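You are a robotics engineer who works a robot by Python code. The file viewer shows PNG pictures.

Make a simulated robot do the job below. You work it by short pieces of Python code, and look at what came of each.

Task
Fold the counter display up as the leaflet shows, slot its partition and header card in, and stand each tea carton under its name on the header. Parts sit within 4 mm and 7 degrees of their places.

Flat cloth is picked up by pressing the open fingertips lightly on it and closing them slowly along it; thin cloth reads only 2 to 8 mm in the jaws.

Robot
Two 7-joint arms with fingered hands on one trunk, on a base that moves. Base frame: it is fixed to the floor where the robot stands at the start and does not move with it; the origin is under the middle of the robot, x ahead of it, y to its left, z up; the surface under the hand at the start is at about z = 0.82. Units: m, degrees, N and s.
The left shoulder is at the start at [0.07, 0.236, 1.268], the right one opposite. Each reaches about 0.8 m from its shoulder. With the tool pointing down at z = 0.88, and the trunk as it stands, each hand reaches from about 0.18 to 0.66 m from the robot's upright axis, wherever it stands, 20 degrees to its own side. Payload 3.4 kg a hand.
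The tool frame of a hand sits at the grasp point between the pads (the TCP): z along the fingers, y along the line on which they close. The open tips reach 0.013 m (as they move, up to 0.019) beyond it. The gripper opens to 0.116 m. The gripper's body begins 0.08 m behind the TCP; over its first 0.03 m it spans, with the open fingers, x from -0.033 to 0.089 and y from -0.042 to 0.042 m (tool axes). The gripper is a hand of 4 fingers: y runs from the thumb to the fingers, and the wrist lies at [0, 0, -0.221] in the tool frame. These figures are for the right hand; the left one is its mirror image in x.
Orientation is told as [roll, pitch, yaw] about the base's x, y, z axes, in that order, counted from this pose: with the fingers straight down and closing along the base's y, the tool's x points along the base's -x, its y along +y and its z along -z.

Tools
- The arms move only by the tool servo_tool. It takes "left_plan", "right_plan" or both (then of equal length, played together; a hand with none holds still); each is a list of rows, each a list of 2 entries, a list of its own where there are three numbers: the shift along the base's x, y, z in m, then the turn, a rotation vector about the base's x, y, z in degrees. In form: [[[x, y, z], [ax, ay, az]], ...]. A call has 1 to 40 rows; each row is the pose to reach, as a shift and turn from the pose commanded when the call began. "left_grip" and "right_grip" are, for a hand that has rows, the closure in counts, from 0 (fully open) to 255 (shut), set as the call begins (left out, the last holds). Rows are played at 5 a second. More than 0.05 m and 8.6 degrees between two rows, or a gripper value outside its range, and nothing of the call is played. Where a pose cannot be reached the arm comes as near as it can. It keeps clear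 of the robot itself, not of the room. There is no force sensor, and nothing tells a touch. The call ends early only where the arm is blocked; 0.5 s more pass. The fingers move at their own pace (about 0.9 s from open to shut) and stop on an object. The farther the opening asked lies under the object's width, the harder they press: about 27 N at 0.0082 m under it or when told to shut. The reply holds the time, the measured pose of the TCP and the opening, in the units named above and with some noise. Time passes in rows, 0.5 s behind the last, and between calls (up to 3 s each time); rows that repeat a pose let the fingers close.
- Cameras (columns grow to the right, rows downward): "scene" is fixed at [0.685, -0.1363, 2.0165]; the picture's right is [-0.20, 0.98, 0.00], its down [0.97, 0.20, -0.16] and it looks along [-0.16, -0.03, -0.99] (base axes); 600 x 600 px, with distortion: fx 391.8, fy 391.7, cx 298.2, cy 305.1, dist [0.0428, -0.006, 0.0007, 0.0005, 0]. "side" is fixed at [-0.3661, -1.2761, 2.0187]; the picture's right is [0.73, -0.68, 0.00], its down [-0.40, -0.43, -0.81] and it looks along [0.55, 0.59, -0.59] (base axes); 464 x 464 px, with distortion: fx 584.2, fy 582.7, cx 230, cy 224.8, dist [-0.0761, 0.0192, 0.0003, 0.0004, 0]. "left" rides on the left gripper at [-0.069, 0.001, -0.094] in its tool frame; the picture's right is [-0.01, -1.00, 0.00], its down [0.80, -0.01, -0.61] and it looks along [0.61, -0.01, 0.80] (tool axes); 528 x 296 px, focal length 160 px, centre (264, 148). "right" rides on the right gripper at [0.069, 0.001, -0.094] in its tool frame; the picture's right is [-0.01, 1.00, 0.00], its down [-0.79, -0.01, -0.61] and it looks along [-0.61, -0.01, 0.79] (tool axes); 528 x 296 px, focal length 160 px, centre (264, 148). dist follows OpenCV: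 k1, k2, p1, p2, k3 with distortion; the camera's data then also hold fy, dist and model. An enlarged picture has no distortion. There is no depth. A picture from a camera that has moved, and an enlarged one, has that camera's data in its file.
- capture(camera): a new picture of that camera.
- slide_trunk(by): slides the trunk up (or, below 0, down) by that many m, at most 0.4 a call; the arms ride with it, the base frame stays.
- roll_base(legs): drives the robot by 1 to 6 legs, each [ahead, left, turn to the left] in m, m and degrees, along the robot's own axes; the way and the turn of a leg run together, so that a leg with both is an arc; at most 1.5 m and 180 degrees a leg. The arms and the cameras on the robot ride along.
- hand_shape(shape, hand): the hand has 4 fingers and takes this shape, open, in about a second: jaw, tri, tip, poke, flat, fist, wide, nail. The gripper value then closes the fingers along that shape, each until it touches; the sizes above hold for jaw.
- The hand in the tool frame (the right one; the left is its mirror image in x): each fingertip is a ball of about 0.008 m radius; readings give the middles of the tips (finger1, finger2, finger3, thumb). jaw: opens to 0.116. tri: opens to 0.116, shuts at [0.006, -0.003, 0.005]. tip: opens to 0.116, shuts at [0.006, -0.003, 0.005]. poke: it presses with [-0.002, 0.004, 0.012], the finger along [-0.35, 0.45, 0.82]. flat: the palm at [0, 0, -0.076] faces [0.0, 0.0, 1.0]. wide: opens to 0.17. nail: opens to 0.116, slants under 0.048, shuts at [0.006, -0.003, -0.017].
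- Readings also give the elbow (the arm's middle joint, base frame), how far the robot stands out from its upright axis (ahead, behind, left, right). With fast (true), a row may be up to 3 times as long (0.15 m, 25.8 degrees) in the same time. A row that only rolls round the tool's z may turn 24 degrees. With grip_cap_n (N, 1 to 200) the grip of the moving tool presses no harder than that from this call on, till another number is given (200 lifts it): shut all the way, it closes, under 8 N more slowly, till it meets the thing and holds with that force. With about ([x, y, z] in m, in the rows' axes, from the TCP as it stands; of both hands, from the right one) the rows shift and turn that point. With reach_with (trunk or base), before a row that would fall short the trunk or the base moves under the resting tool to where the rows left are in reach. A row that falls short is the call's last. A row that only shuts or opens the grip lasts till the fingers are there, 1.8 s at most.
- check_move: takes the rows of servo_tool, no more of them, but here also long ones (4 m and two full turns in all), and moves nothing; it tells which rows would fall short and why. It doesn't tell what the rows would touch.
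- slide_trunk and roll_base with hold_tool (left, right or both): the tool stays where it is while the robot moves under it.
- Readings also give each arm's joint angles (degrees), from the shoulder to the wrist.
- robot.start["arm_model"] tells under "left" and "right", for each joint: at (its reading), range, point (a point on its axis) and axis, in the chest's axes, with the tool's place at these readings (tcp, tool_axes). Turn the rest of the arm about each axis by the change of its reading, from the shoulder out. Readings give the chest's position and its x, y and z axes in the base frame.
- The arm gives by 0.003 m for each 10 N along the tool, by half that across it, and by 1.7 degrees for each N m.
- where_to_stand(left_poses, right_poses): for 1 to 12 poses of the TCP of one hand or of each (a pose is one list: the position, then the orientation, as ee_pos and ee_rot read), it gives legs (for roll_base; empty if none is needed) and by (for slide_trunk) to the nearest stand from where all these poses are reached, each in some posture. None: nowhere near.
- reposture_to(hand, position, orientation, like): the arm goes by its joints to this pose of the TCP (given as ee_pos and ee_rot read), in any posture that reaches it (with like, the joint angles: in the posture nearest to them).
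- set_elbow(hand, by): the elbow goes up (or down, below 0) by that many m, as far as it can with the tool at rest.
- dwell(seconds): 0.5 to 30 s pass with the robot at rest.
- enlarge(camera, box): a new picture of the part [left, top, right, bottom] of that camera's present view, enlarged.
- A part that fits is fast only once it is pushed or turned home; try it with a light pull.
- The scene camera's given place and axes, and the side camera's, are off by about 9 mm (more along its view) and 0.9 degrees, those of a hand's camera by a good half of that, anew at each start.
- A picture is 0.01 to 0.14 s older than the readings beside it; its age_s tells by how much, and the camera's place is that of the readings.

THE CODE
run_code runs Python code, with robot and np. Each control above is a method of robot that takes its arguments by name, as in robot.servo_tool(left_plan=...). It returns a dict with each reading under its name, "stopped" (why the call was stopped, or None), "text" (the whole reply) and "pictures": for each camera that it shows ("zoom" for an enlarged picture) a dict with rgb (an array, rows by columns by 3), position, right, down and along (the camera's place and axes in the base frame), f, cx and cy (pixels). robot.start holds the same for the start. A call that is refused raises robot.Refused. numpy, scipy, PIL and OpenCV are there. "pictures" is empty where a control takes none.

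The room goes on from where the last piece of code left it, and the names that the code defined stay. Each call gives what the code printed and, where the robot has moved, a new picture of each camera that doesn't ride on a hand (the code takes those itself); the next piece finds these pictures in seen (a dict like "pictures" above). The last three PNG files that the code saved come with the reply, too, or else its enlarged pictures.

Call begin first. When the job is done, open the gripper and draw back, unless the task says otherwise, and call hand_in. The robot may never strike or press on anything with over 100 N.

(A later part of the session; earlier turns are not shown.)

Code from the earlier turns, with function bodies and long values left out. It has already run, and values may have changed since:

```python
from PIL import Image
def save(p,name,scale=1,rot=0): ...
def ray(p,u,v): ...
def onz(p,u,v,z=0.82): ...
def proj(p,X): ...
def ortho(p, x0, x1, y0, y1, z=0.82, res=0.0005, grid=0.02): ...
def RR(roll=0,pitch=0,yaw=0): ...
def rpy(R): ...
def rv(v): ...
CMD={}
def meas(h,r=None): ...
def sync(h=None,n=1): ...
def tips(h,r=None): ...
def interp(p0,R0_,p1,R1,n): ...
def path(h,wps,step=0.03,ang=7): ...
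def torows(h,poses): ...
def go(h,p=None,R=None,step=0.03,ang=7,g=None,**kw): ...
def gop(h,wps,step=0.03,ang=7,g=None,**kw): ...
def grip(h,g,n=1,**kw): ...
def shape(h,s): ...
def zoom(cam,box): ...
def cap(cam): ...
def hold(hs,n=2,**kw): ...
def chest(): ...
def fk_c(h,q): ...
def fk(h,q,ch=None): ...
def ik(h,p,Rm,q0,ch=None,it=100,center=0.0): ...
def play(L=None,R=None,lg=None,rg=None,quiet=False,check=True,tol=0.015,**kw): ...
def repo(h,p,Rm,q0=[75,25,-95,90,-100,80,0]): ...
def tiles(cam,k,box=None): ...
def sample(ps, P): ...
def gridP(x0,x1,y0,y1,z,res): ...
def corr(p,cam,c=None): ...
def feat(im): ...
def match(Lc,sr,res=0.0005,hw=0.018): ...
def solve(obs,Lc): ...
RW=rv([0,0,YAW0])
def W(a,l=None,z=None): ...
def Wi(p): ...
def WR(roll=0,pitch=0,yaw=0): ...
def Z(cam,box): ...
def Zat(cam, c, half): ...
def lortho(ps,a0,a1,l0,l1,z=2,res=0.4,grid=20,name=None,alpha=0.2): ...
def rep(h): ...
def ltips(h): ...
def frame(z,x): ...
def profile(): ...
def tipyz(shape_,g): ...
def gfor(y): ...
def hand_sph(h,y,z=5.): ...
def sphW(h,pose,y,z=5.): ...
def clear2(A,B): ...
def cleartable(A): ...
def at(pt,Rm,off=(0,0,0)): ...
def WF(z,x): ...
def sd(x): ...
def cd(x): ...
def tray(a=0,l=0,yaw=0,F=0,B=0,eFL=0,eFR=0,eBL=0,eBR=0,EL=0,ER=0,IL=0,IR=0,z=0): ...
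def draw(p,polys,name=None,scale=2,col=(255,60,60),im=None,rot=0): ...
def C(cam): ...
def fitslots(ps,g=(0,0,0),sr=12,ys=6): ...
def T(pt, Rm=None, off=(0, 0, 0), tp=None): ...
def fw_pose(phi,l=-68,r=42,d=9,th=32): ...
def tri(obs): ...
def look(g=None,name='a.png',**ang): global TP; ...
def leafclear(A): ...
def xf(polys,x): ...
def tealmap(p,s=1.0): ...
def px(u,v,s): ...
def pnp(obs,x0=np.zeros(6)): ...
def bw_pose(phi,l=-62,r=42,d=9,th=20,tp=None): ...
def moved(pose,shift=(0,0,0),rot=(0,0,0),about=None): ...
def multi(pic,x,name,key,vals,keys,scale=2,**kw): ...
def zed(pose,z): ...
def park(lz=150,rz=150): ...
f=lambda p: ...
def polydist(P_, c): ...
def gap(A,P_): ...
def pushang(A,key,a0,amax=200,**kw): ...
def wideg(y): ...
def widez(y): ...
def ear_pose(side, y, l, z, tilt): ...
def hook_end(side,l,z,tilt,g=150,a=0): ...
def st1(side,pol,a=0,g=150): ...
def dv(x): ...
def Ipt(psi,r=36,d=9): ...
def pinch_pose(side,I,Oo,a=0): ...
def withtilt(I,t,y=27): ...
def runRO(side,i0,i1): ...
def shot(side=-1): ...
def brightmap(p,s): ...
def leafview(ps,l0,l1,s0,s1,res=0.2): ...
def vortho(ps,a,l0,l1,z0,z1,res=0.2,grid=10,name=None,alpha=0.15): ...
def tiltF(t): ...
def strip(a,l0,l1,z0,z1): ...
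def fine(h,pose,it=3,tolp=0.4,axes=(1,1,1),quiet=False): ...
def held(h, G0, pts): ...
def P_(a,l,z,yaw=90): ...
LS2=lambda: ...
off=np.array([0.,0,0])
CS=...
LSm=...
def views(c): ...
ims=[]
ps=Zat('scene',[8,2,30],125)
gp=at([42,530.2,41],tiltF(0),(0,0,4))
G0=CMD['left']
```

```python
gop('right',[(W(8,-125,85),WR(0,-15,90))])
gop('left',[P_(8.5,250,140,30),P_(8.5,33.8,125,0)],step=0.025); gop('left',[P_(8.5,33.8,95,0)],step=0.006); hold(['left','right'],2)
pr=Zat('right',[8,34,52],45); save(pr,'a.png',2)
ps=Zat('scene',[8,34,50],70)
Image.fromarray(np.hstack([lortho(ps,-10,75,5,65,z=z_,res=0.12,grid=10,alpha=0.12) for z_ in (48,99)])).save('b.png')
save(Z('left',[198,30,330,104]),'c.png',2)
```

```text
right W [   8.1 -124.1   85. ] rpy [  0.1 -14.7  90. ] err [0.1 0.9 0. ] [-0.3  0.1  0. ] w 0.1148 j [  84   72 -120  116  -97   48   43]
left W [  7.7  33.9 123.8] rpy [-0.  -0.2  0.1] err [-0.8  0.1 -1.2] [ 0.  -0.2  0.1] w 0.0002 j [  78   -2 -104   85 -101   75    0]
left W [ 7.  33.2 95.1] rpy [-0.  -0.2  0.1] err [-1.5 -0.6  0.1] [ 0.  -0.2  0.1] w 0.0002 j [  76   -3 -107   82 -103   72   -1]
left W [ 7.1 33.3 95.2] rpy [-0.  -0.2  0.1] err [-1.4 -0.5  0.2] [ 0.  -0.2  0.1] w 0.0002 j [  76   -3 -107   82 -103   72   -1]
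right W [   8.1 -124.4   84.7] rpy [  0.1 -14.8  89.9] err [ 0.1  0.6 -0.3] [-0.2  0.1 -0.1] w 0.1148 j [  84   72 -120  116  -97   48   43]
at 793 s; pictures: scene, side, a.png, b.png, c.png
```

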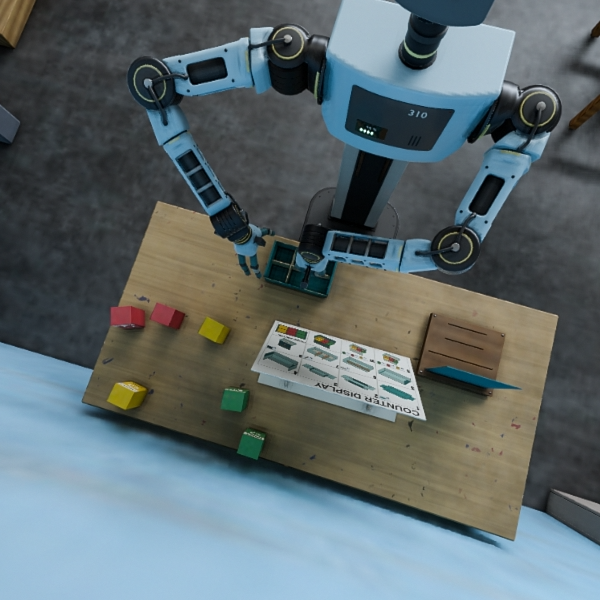

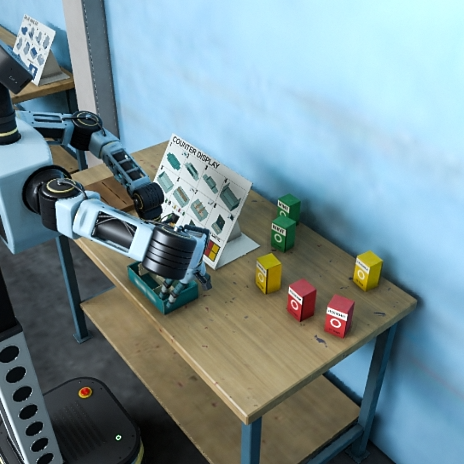

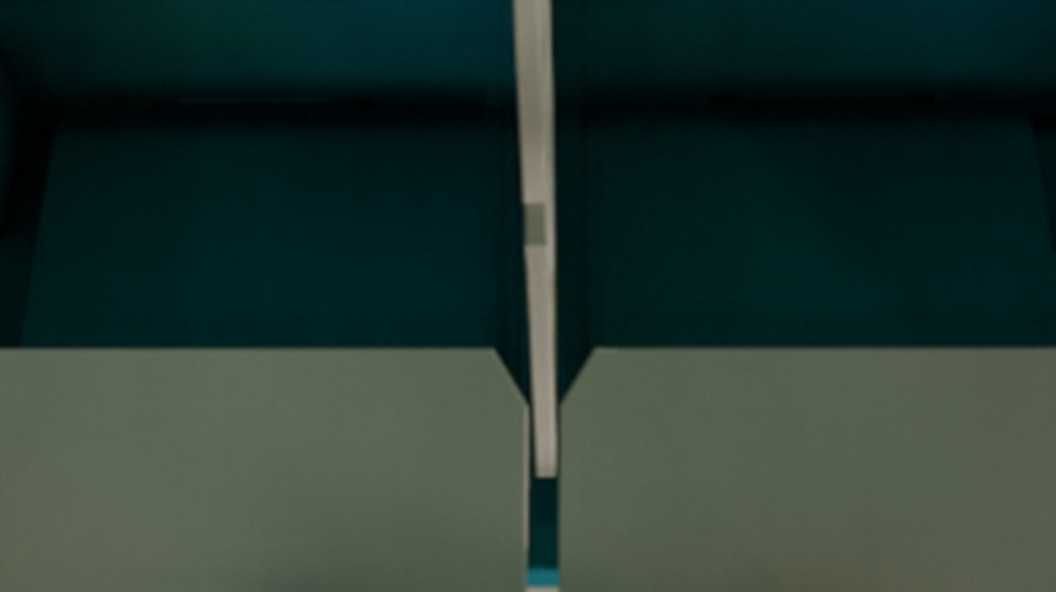

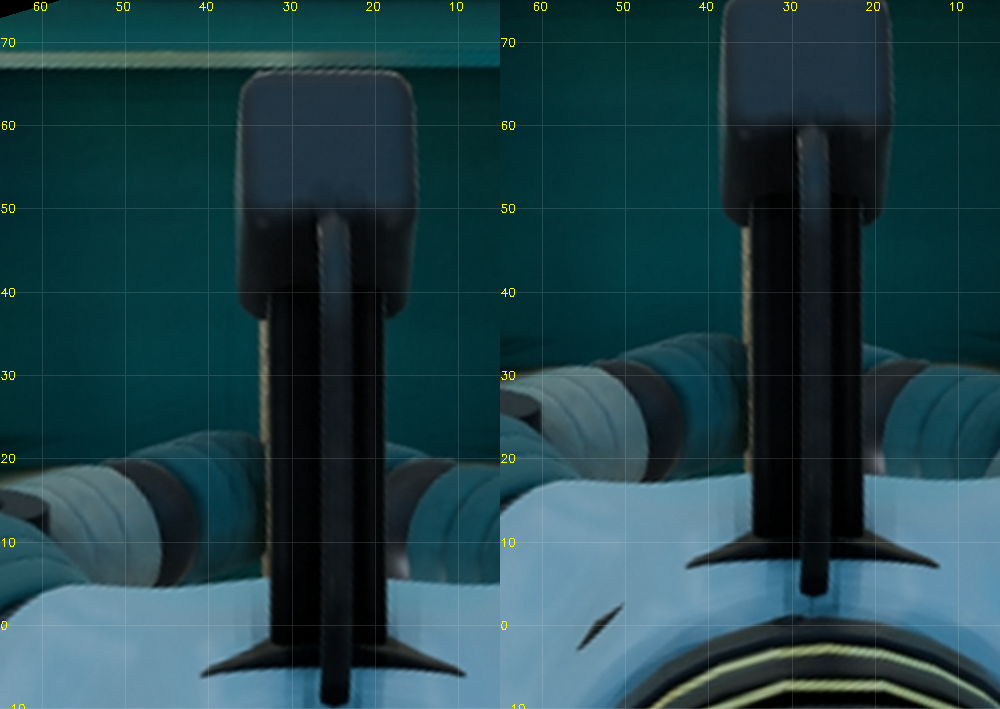

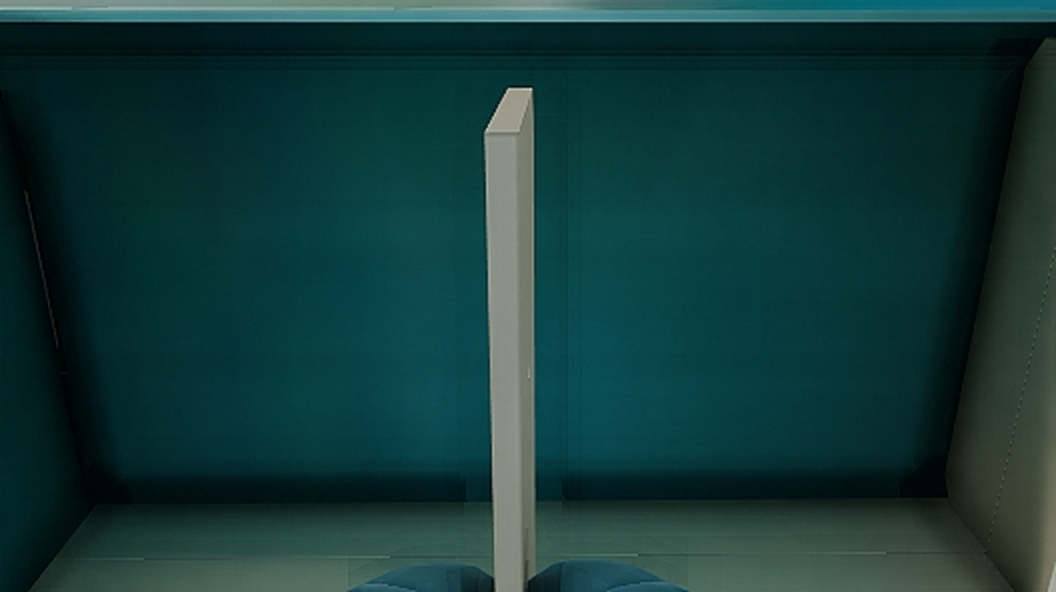

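```python
ims=[]
gop('left',[P_(9.1,34.3,94,0.4)],quiet=True)
for z_ in [84,72,52,43]:
    gop('left',[P_(9.1,34.2,z_,0.4)],step=0.002); hold('left',1,quiet=True)
    ims.append(Zat('right',[8.5,34,45],50)['rgb'])
Image.fromarray(np.vstack([np.hstack(ims[:2]),np.hstack(ims[2:4])])).save('a.png')
```

```text
left W [ 8.1 35.  83.6] rpy [ 0.1 -0.1  0.5] err [-1.   0.8 -0.4] [ 0.1 -0.1  0.1] w 0.0002 j [  74   -4 -108   80 -104   72   -1]
left W [ 8.  34.  70.4] rpy [ 0.1 -0.1  0.5] err [-1.1 -0.2 -1.6] [ 0.1 -0.1  0.1] w 0.0002 j [  73   -4 -109   79 -104   70   -2]
left W [ 8.7 35.4 50.5] rpy [ 0.  -0.1  0.4] err [-0.4  1.2 -1.5] [ 0.  -0.1 -0. ] w 0.0002 j [  71   -5 -110   76 -106   68   -3]
left W [ 7.7 34.5 41.9] rpy [ 0.1 -0.1  0.4] err [-1.4  0.3 -1.1] [ 0.1 -0.1  0. ] w 0.0002 j [  70   -6 -111   74 -106   68   -3]
at 802 s; pictures: scene, side, a.png
```

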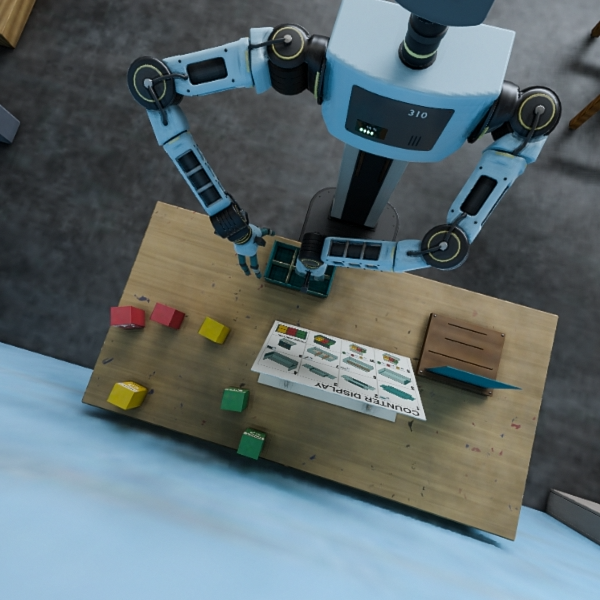

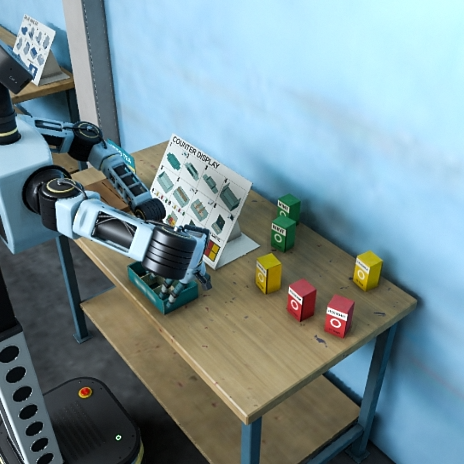

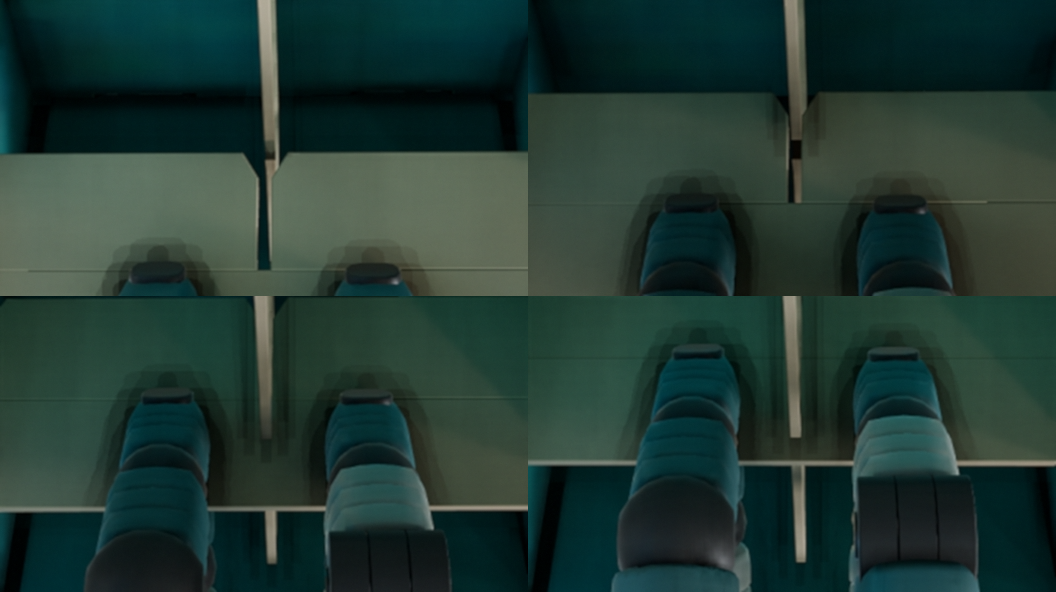

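```python
ims=[]
for z_ in [40.5,39,38]:
    gop('left',[P_(8.8,34.2,z_,0.4)],step=0.002); hold('left',1,quiet=True)
    ims.append(Zat('right',[8.5,34,45],40)['rgb'])
gop('left',[P_(8.8,34.2,39.5,0.4)],quiet=True)
grip('left',gfor(15),n=3,quiet=True); ims.append(Zat('right',[8.5,34,45],40)['rgb'])
Image.fromarray(np.vstack([np.hstack(ims[:2]),np.hstack(ims[2:4])])).save('a.png')
gop('left',[P_(8.8,34.2,80,0.4)],step=0.006); gop('left',[P_(8.8,34.2,130,0.4)],step=0.015)
gop('left',[(W(20,250,140),tiltF(0))],step=0.03,g=gfor(12)); hold('left',1,quiet=True)
ps=Zat('scene',[8,2,30],125); lortho(ps,-65,85,-115,115,z=48,res=0.2,grid=10,name='b.png',alpha=0.12);
```

```text
left W [ 7.8 34.3 39.6] rpy [ 0.1 -0.1  0.4] err [-1.   0.1 -0.9] [ 0.1 -0.1  0. ] w 0.0002 j [  70   -6 -111   74 -106   67   -4]
left W [ 7.8 34.4 39. ] rpy [ 0.1 -0.2  0.4] err [-1.   0.2  0. ] [ 0.1 -0.2  0. ] w 0.0002 j [  69   -6 -111   73 -106   67   -3]
left W [ 7.7 34.2 38.7] rpy [ 0.1 -0.2  0.5] err [-1.1  0.   0.7] [ 0.1 -0.2  0.1] w 0.0002 j [  69   -6 -111   73 -106   67   -3]
left W [ 8.5 35.8 78.1] rpy [ 0.1 -0.2  0.6] err [-0.3  1.6 -1.9] [ 0.1 -0.2  0.2] w 0.0144 j [  74   -4 -108   80 -104   71   -1]
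left W [  7.6  35.6 129.8] rpy [ 0.1 -0.2  0.6] err [-1.2  1.4 -0.2] [ 0.1 -0.2  0.2] w 0.0144 j [  79   -2 -104   86 -101   76    0]
left W [ 18.8 250.5 139.4] rpy [-0.2  0.1 89.8] err [-1.2  0.5 -0.6] [-0.1 -0.2 -0.2] w 0.008 j [  80   42 -103  117 -107   76   77]
at 813 s; pictures: scene, side, a.png, b.png
```

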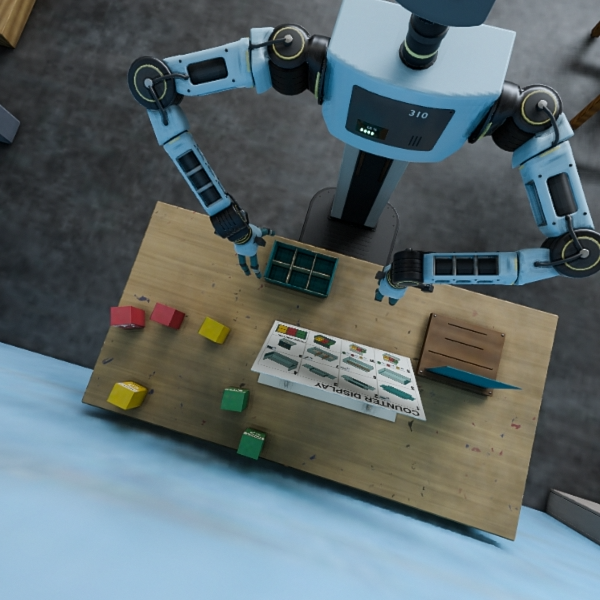

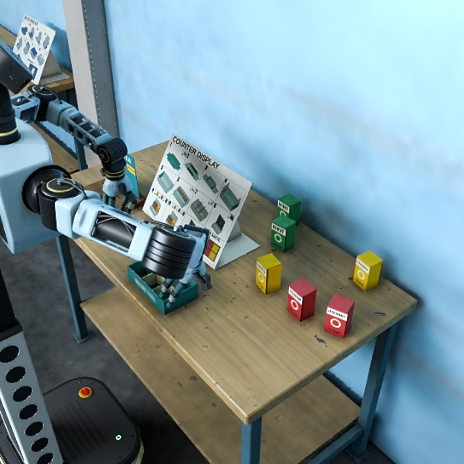

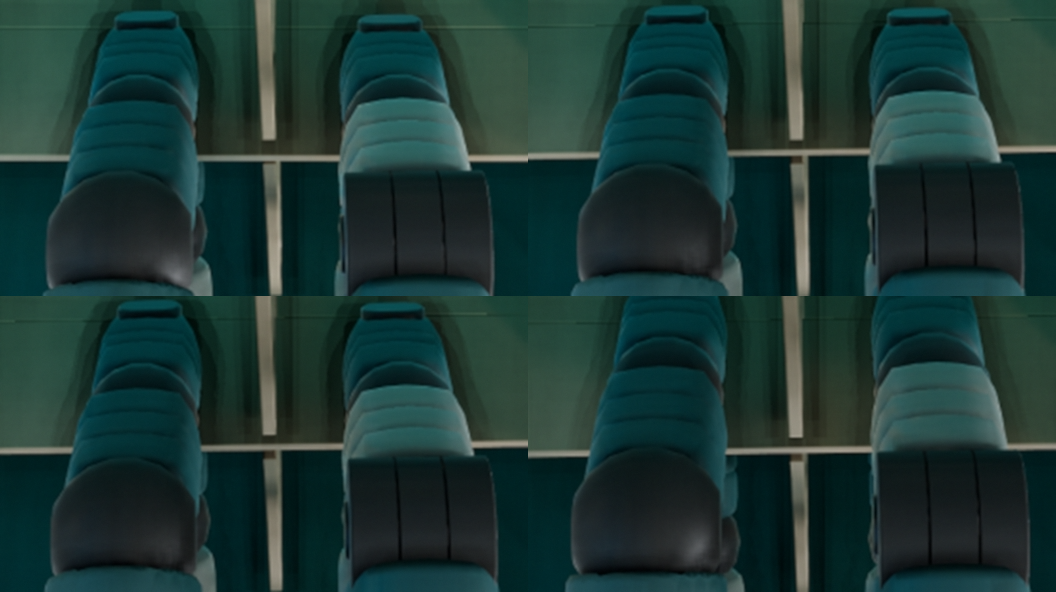

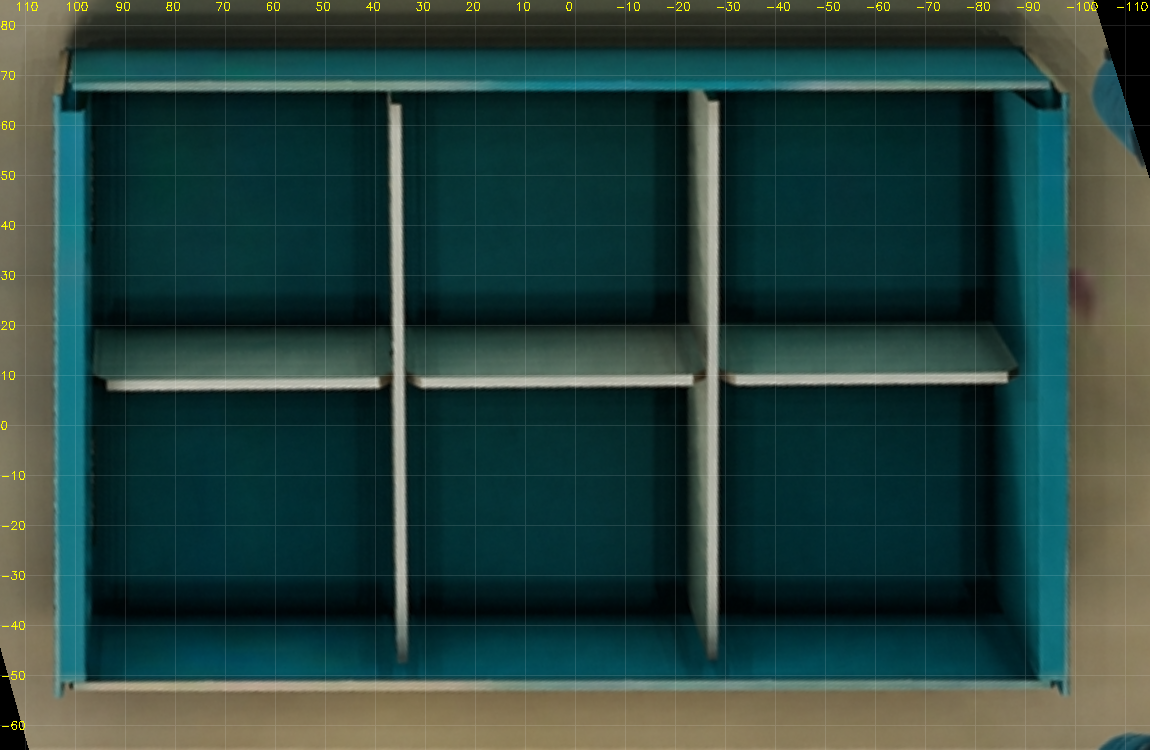

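```python
gop('right',[(W(8,-185,100),WR(0,-15,90))])
gop('left',[P_(8.6,3.9,120,90)],g=gfor(14)); gop('left',[P_(8.6,3.9,43,90)],step=0.008); hold('left',1)
grip('left',255,n=4,grip_cap_n=5)
def gridview(name):
    ps=Zat('scene',[8,2,30],125); lortho(ps,-65,85,-115,115,z=48,res=0.2,grid=10,name=name,alpha=0.12)
gop('left',[P_(7.6,3.7,43,89.7),P_(6.6,3.5,43,89.6)],step=0.001); hold('left',2)
gridview('a.png'); save(C('left'),'b.png',2)
```

```text
right W [   9.3 -185.6  101.3] rpy [ -0.1 -15.   90.1] err [ 1.3 -0.6  1.3] [ 0.  -0.1  0.1] w 0.1148 j [  85   81 -118  113  -90   52   28]
left W [  7.7   4.7 119.7] rpy [ 0.1 -0.2 89.8] err [-0.9  0.8 -0.3] [ 0.2  0.1 -0.2] w 0.0115 j [  74   -8 -100   77 -104   79   87]
left W [ 6.5  3.8 42. ] rpy [ 0.1 -0.1 89.8] err [-2.1 -0.1 -1. ] [ 0.1  0.1 -0.2] w 0.0115 j [  66  -11 -106   66 -109   71   83]
left W [ 6.6  3.9 41.8] rpy [ 0.  -0.1 89.8] err [-2.  -0.  -1.2] [ 0.1 -0.  -0.2] w 0.0115 j [  66  -11 -106   66 -109   71   83]
left W [ 6.6  3.9 41.8] rpy [ 0.  -0.1 89.8] err [-2.  -0.  -1.2] [ 0.1 -0.  -0.2] w 0.0012 j [  66  -11 -106   66 -109   71   83]
left W [ 4.5  4.3 43.7] rpy [-0.  -0.1 89.5] err [-2.1  0.8  0.7] [ 0.1 -0.  -0.1] w 0.0012 j [  66  -11 -106   67 -109   71   84]
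left W [ 4.4  4.3 43.7] rpy [-0.  -0.1 89.3] err [-2.2  0.8  0.7] [ 0.1 -0.  -0.3] w 0.0012 j [  66  -11 -106   67 -109   71   83]
at 823 s; pictures: scene, side, a.png, b.png
```

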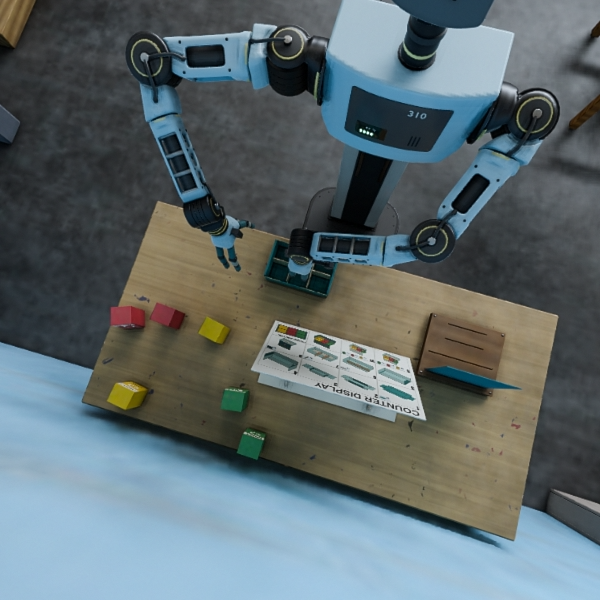

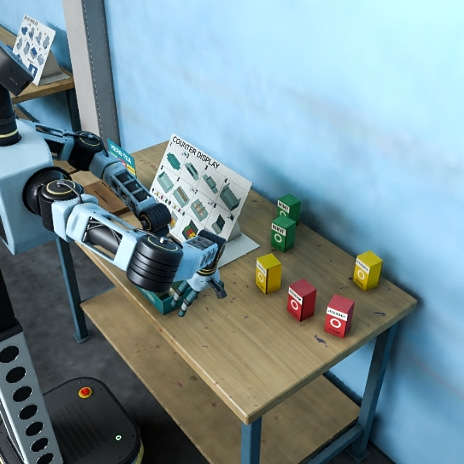

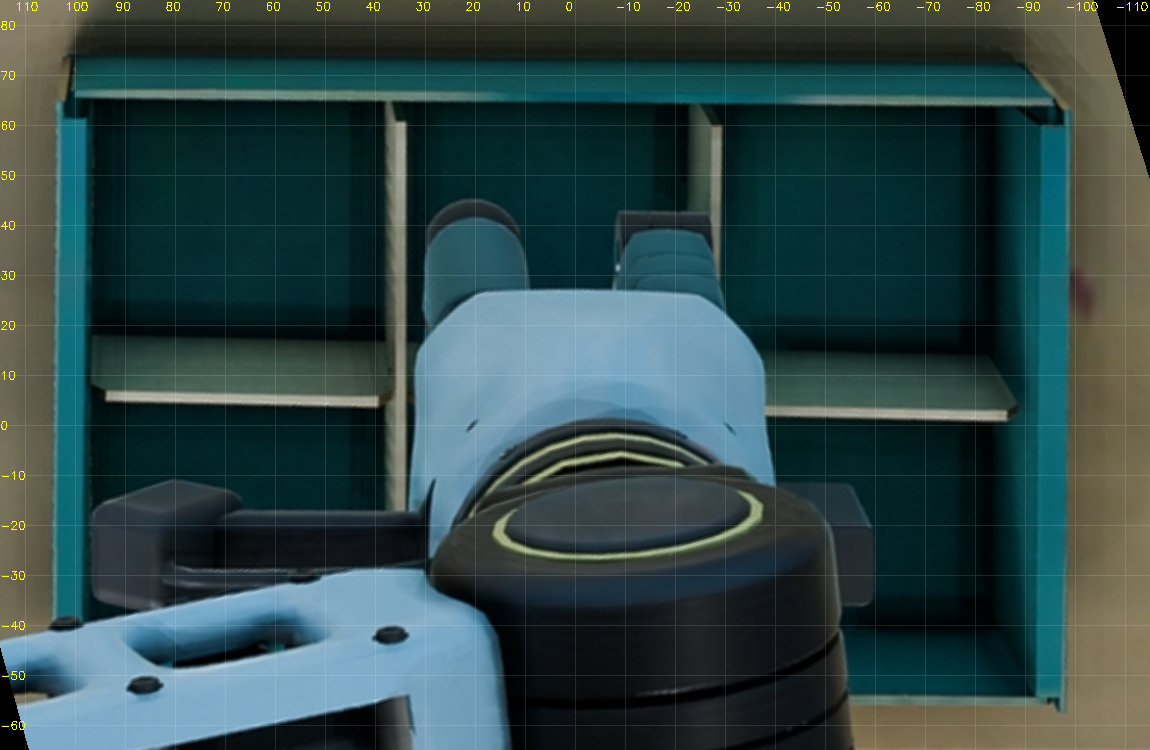

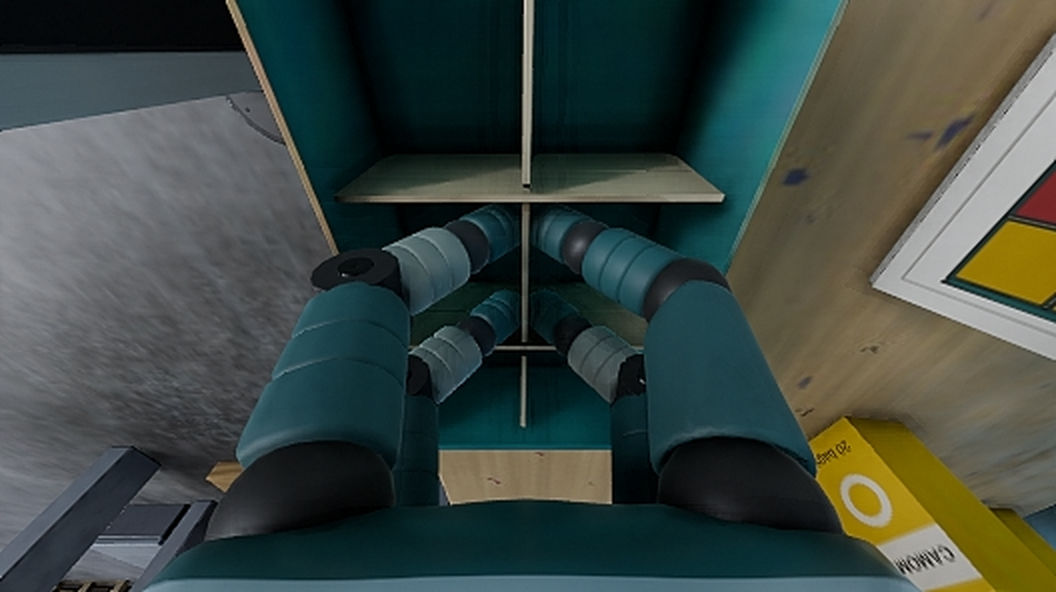

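```python
grip('left',gfor(14),n=3)
rep('left')
```

```text
left W [ 4.3  4.3 43.8] rpy [ 0.  -0.1 89.2] err [-2.3  0.8  0.8] [ 0.1 -0.  -0.4] w 0.0117 j [  66  -11 -106   67 -109   71   83]
left W [ 4.3  4.3 43.8] rpy [ 0.  -0.1 89.2] err [-2.3  0.8  0.8] [ 0.1 -0.  -0.4] w 0.0117 j [  66  -11 -106   67 -109   71   83]
at 825 s; pictures: scene, side
```

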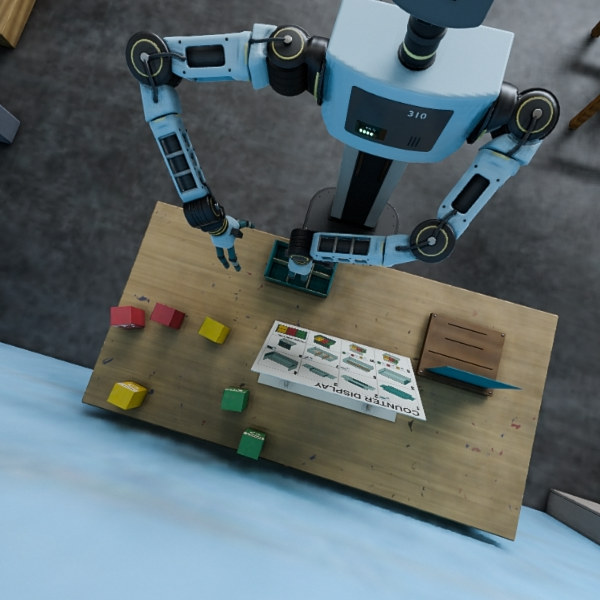

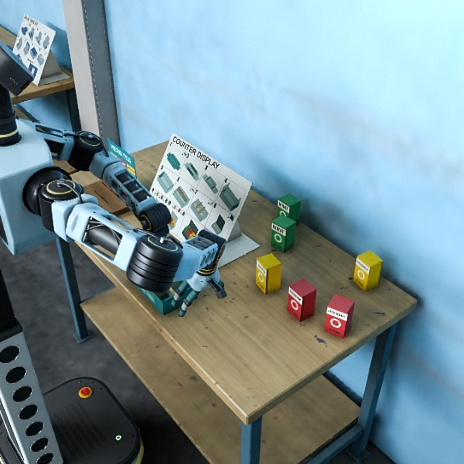

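```python
print(off)
gop('left',[zed(CMD['left'],70)],step=0.007)
gop('left',[zed(CMD['left'],130)],step=0.02)
gop('left',[moved(CMD['left'],(0,220,40))],step=0.03)
gridview('a.png')
```

```text
[0. 0. 0.]
left W [ 4.5  4.2 69.8] rpy [-0.1 -0.1 89.2] err [-2.1  0.7 -0.2] [ 0.1 -0.1 -0.4] w 0.0117 j [  68  -10 -104   72 -108   74   85]
left W [  4.7   5.1 129.9] rpy [-0.1 -0.1 89.3] err [-1.9  1.6 -0.1] [ 0.1 -0.1 -0.3] w 0.0117 j [  74   -7  -99   80 -104   80   88]
left W [  7.5 223.5 169.1] rpy [ 0.   0.  89.2] err [ 0.9  0.  -0.9] [ 0.   0.  -0.4] w 0.0117 j [  82   39 -100  120 -103   80   81]
at 829 s; pictures: scene, side, a.png
```

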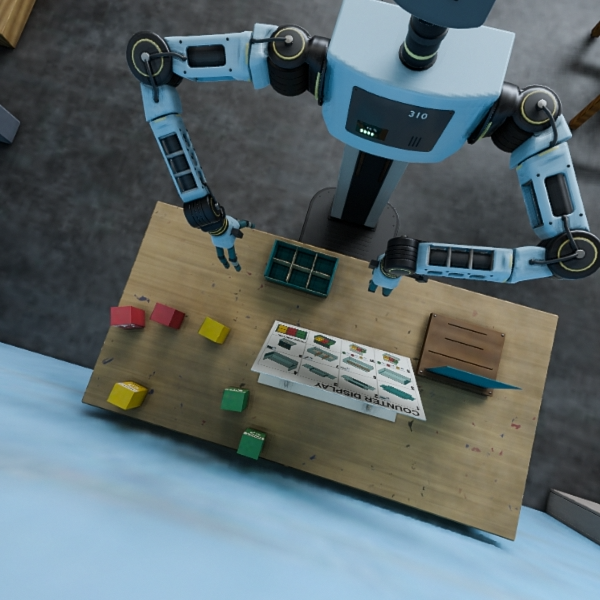

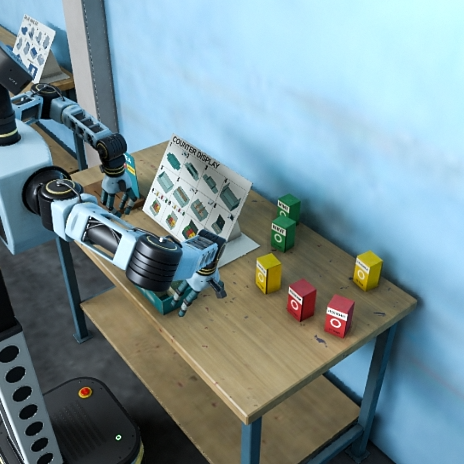

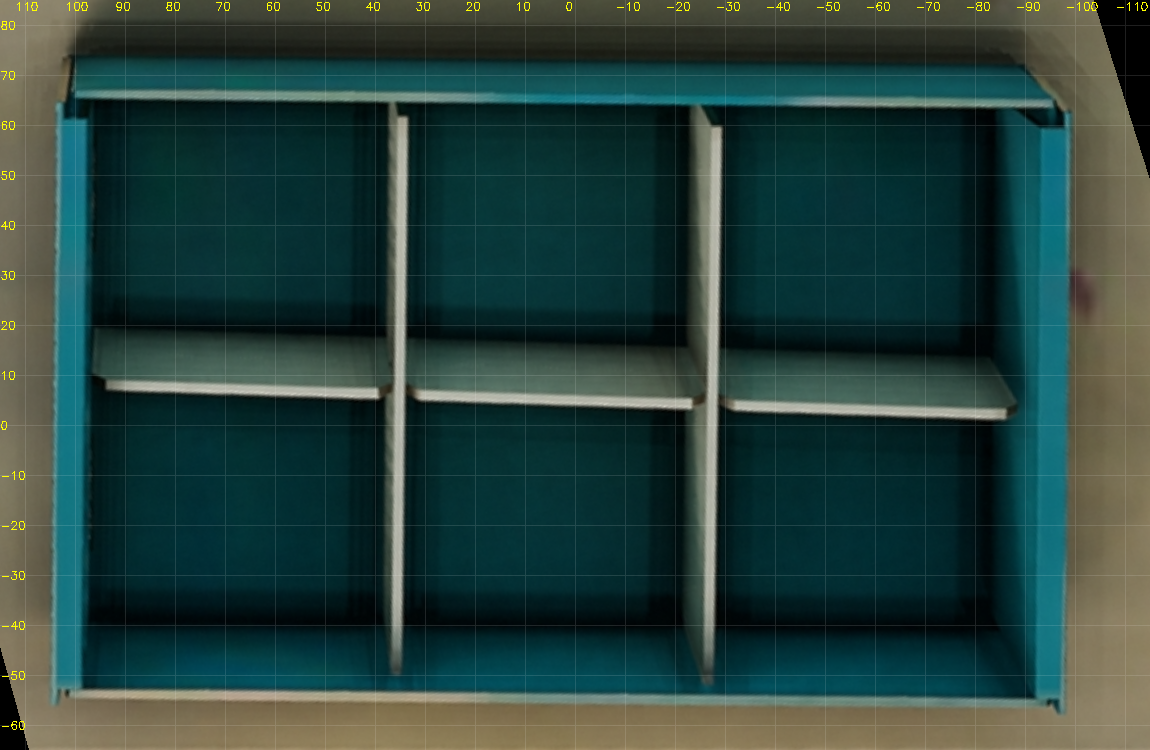

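```python
def leafortho(ps,l0,l1,s0,s1,res,name):
    if isinstance(ps,dict): ps=[ps]
    Sg,Lg=np.meshgrid(np.arange(s1,s0,-res),np.arange(l1,l0,-res),indexing='ij')
    u=np.array([0.57,0,1])/np.hypot(1,0.57)
    P=np.stack([178+Sg*u[0],Lg,Sg*u[2]],-1)
    im=np.ascontiguousarray(sample(ps,W(P))[0]); Image.fromarray(im).save(name)
ps=tiles('scene',6,[245,310,435,430]); ps=[corr(p,'scene') for p in ps]
leafortho(ps,-35,400,0,310,0.3,'a.png')
p=Zat('scene',[150,530,100],170); save(p,'b.png',1.5)
p=Zat('side',[190,530,110],170); save(p,'c.png',1.5)
```

```text
at 829 s; pictures: a.png, b.png, c.png
```

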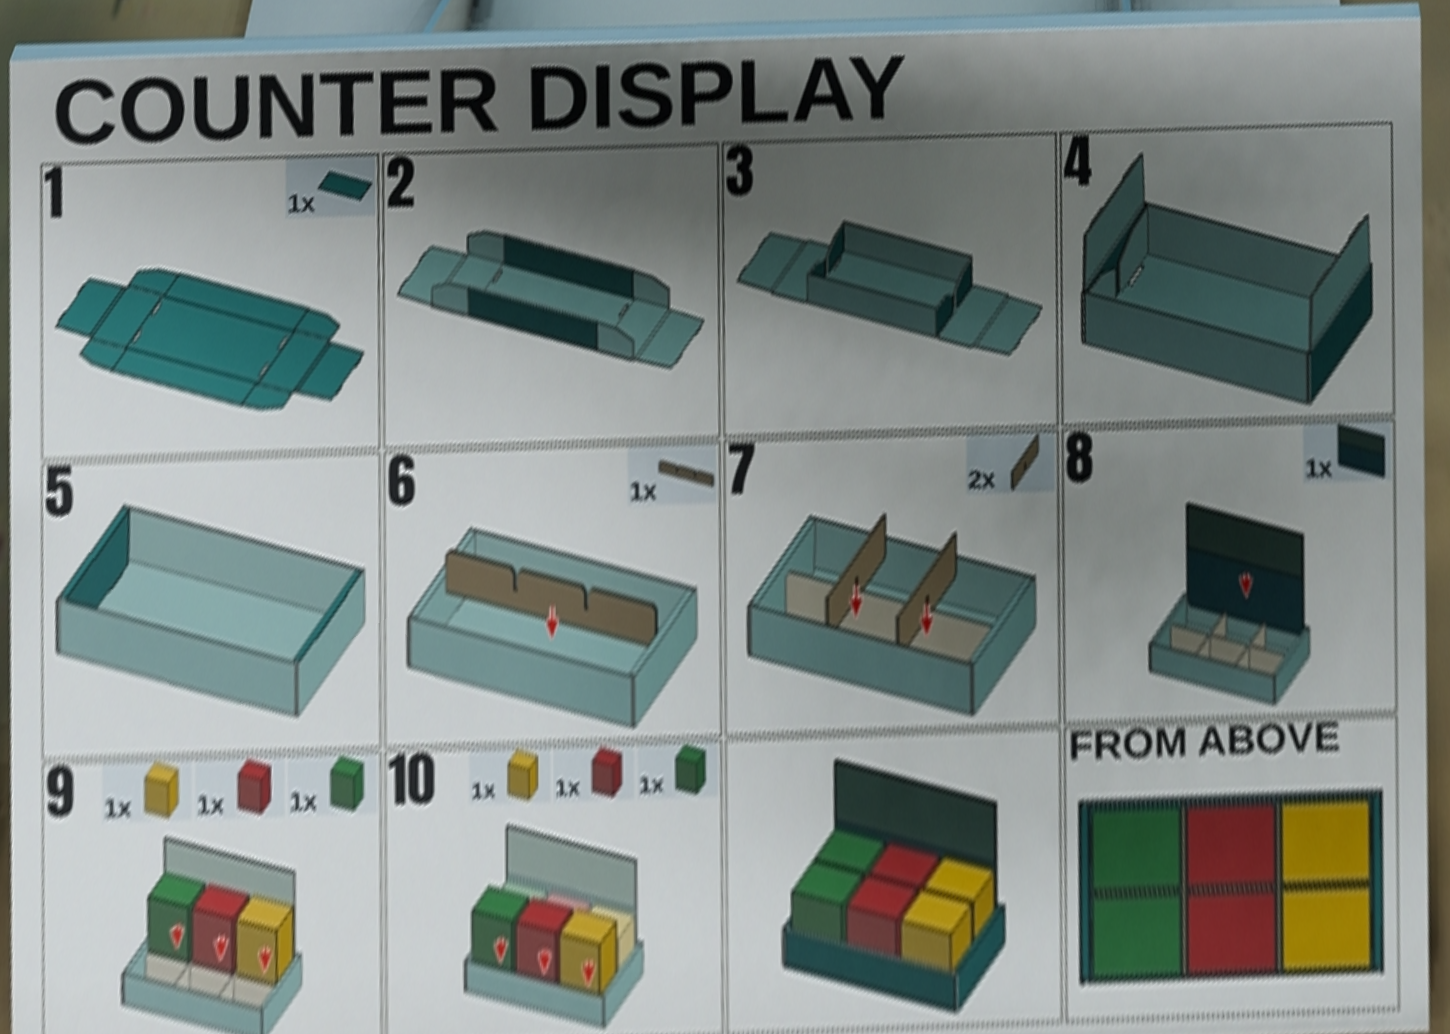

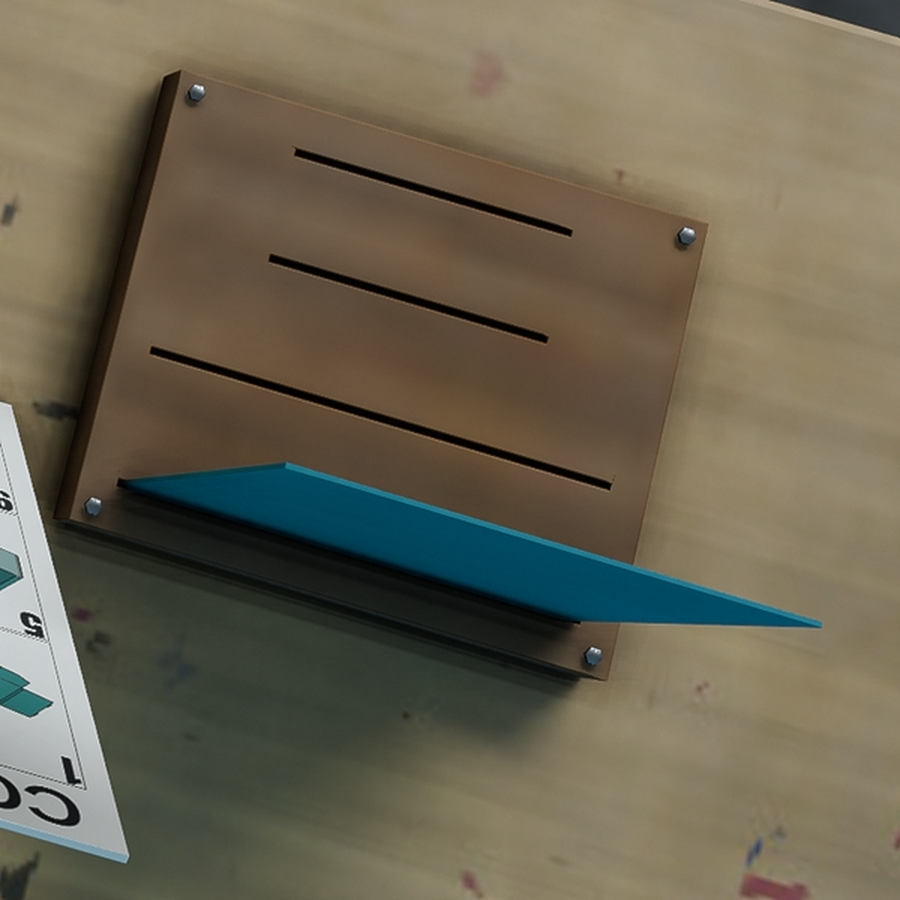

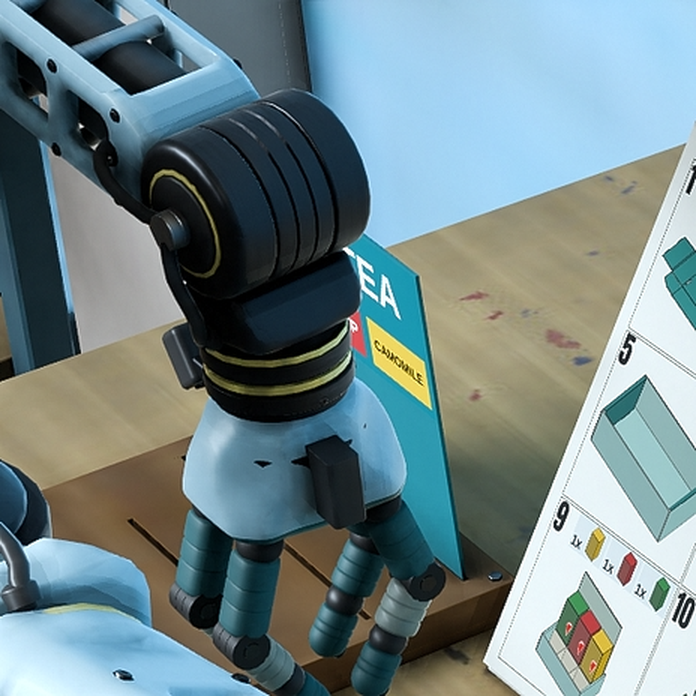

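```python
ps=[corr(p,'scene') for p in tiles('scene',6,[410,350,530,410])]
lortho(ps,160,215,420,640,z=202,res=0.15,grid=10,name='a.png',alpha=0.12)
gop('left',[P_(20,330,300,90),P_(100,530,300,90),P_(186,530,300,90)],g=gfor(30))
p=Zat('side',[190,530,110],150); save(p,'b.png',2); PS=p
pl=C('left'); save(pl,'c.png',2)
```

```text
left W [184.7 531.5 296.5] rpy [-0.1 -0.1 89.6] err [-1.3  1.5 -3.5] [ 0.1 -0.1 -0.4] w 0.0435 j [ 91  56 -85  71 -91  95  14]
at 834 s; pictures: scene, side, a.png, b.png, c.png
```

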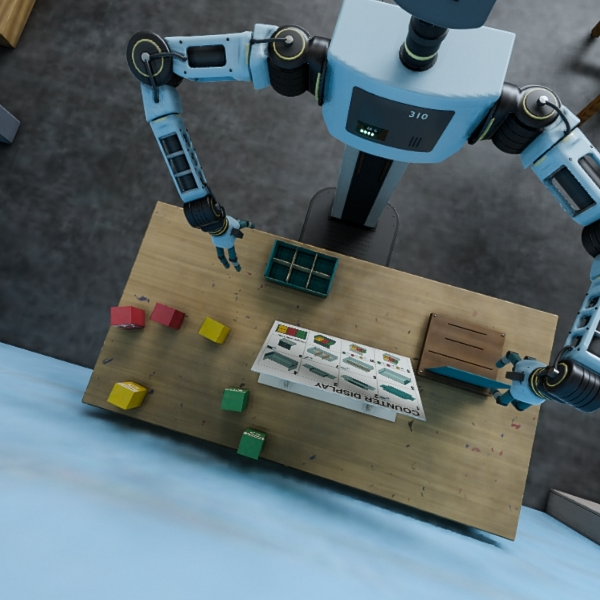

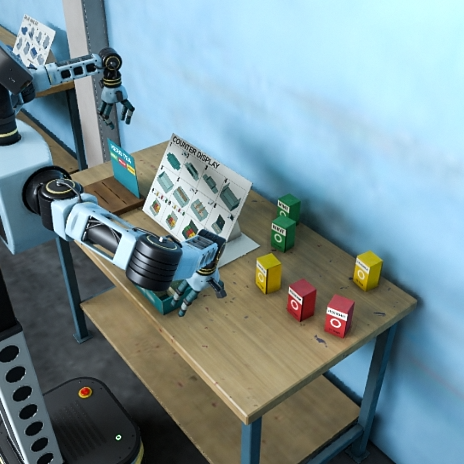

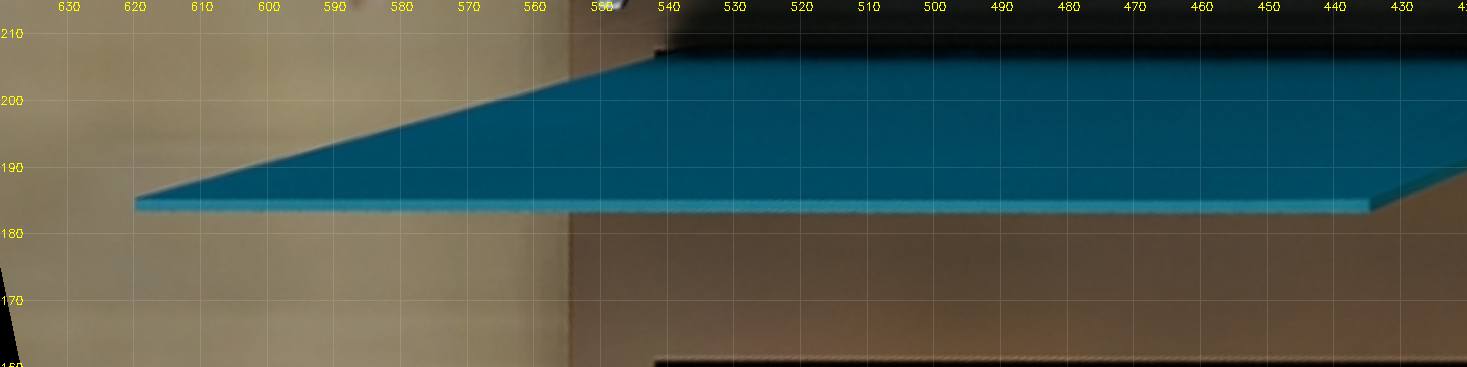

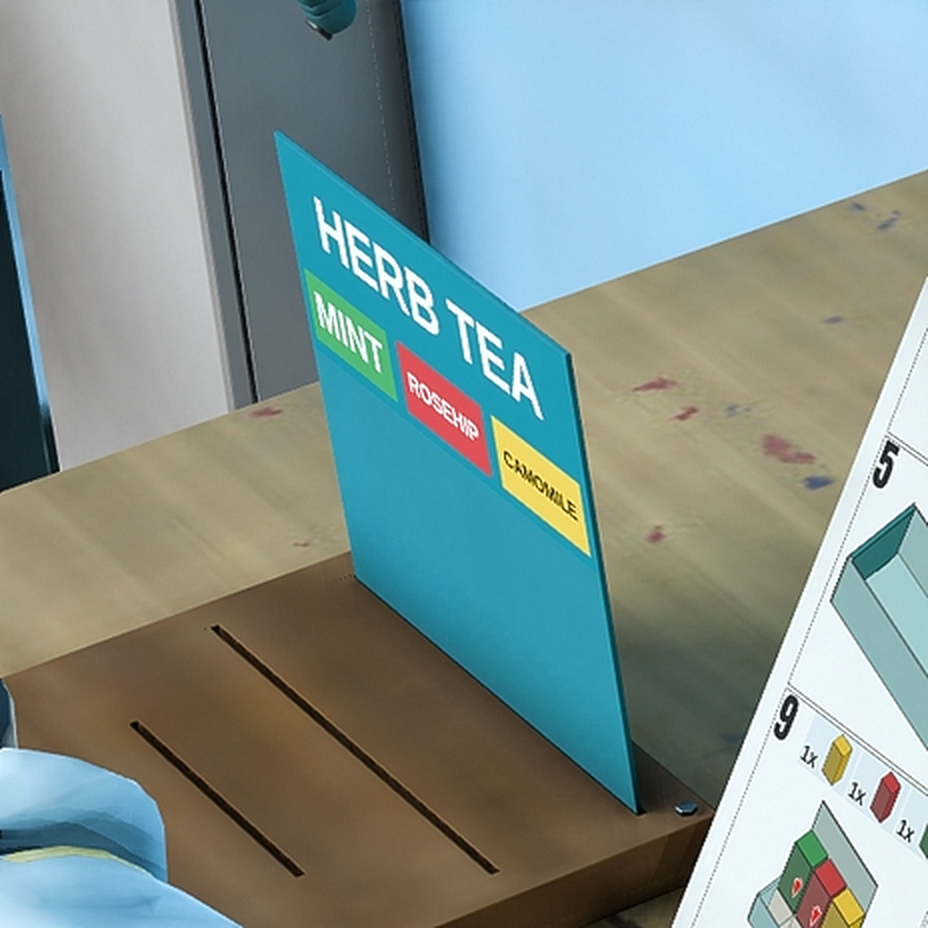

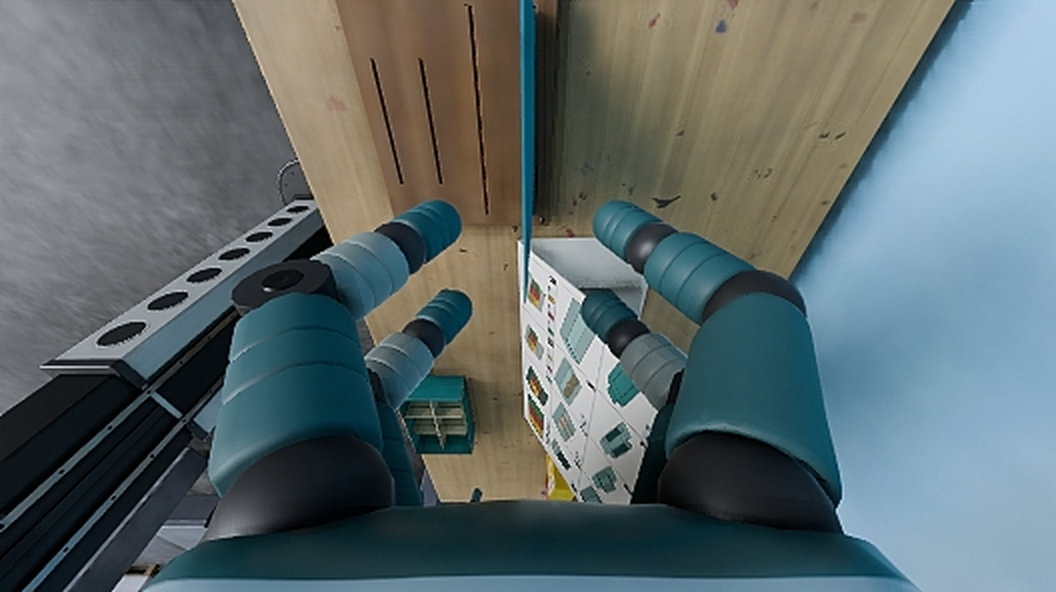

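```python
pc=C('scene')
def uvW(p,P): return proj(p,W(np.array(P,float)))[0]
a=uvW(pc,[183.4,620,202]); b=uvW(pc,[183.2,434.7,202])
print(tri([(pc,*a),(PS,*px(274.5,133,2))]), tri([(pc,*b),(PS,*px(567,355,2))]), tri([(pc,*b),(pl,*px(526.5,304,2))]))
def hitW(p,u,v,ax,val):
    o,d=ray(p,u,v); o=Wi(o); d=d@RW; return (o+d*(val-o[ax])/d[ax]).round(1)
print(hitW(PS,*px(355.5,577,2),2,20),hitW(PS,*px(639,815,2),2,20))
lortho(ps,170,215,420,640,z=20,res=0.15,grid=10,name='a.png',alpha=0.12)
```

```text
[182.5 623.9 195.2] [182.5 437.  195.6] [183.7 436.5 197.1]
[191.4 627.4  20. ] [191.4 439.2  20. ]
at 834 s; pictures: a.png
```

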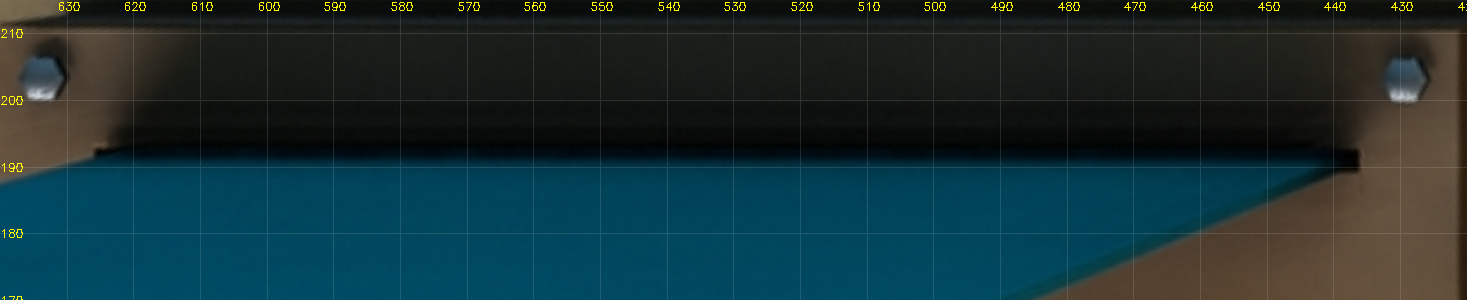

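```python
Rh=tiltF(2.3)
gop('left',[at([184,529.5,225],Rh)],g=gfor(20),step=0.025)
gop('left',[at([185.3,529.5,181],Rh)],step=0.012)
pl=C('left'); save(pl,'c.png',2)
p=Zat('side',[190,530,150],110); save(p,'b.png',2); PS=p
```

```text
left W [183.8 527.5 223.1] rpy [-2.1  0.  89.8] err [-0.2 -2.  -1.9] [ 0.   0.2 -0.2] w 0.024 j [ 83  59 -87  75 -94  84  16]
left W [185.6 528.1 179.9] rpy [-2.1  0.1 89.8] err [ 0.3 -1.4 -1.1] [-0.1  0.2 -0.2] w 0.0241 j [ 78  57 -88  72 -94  79  15]
at 836 s; pictures: scene, side, c.png, b.png
```

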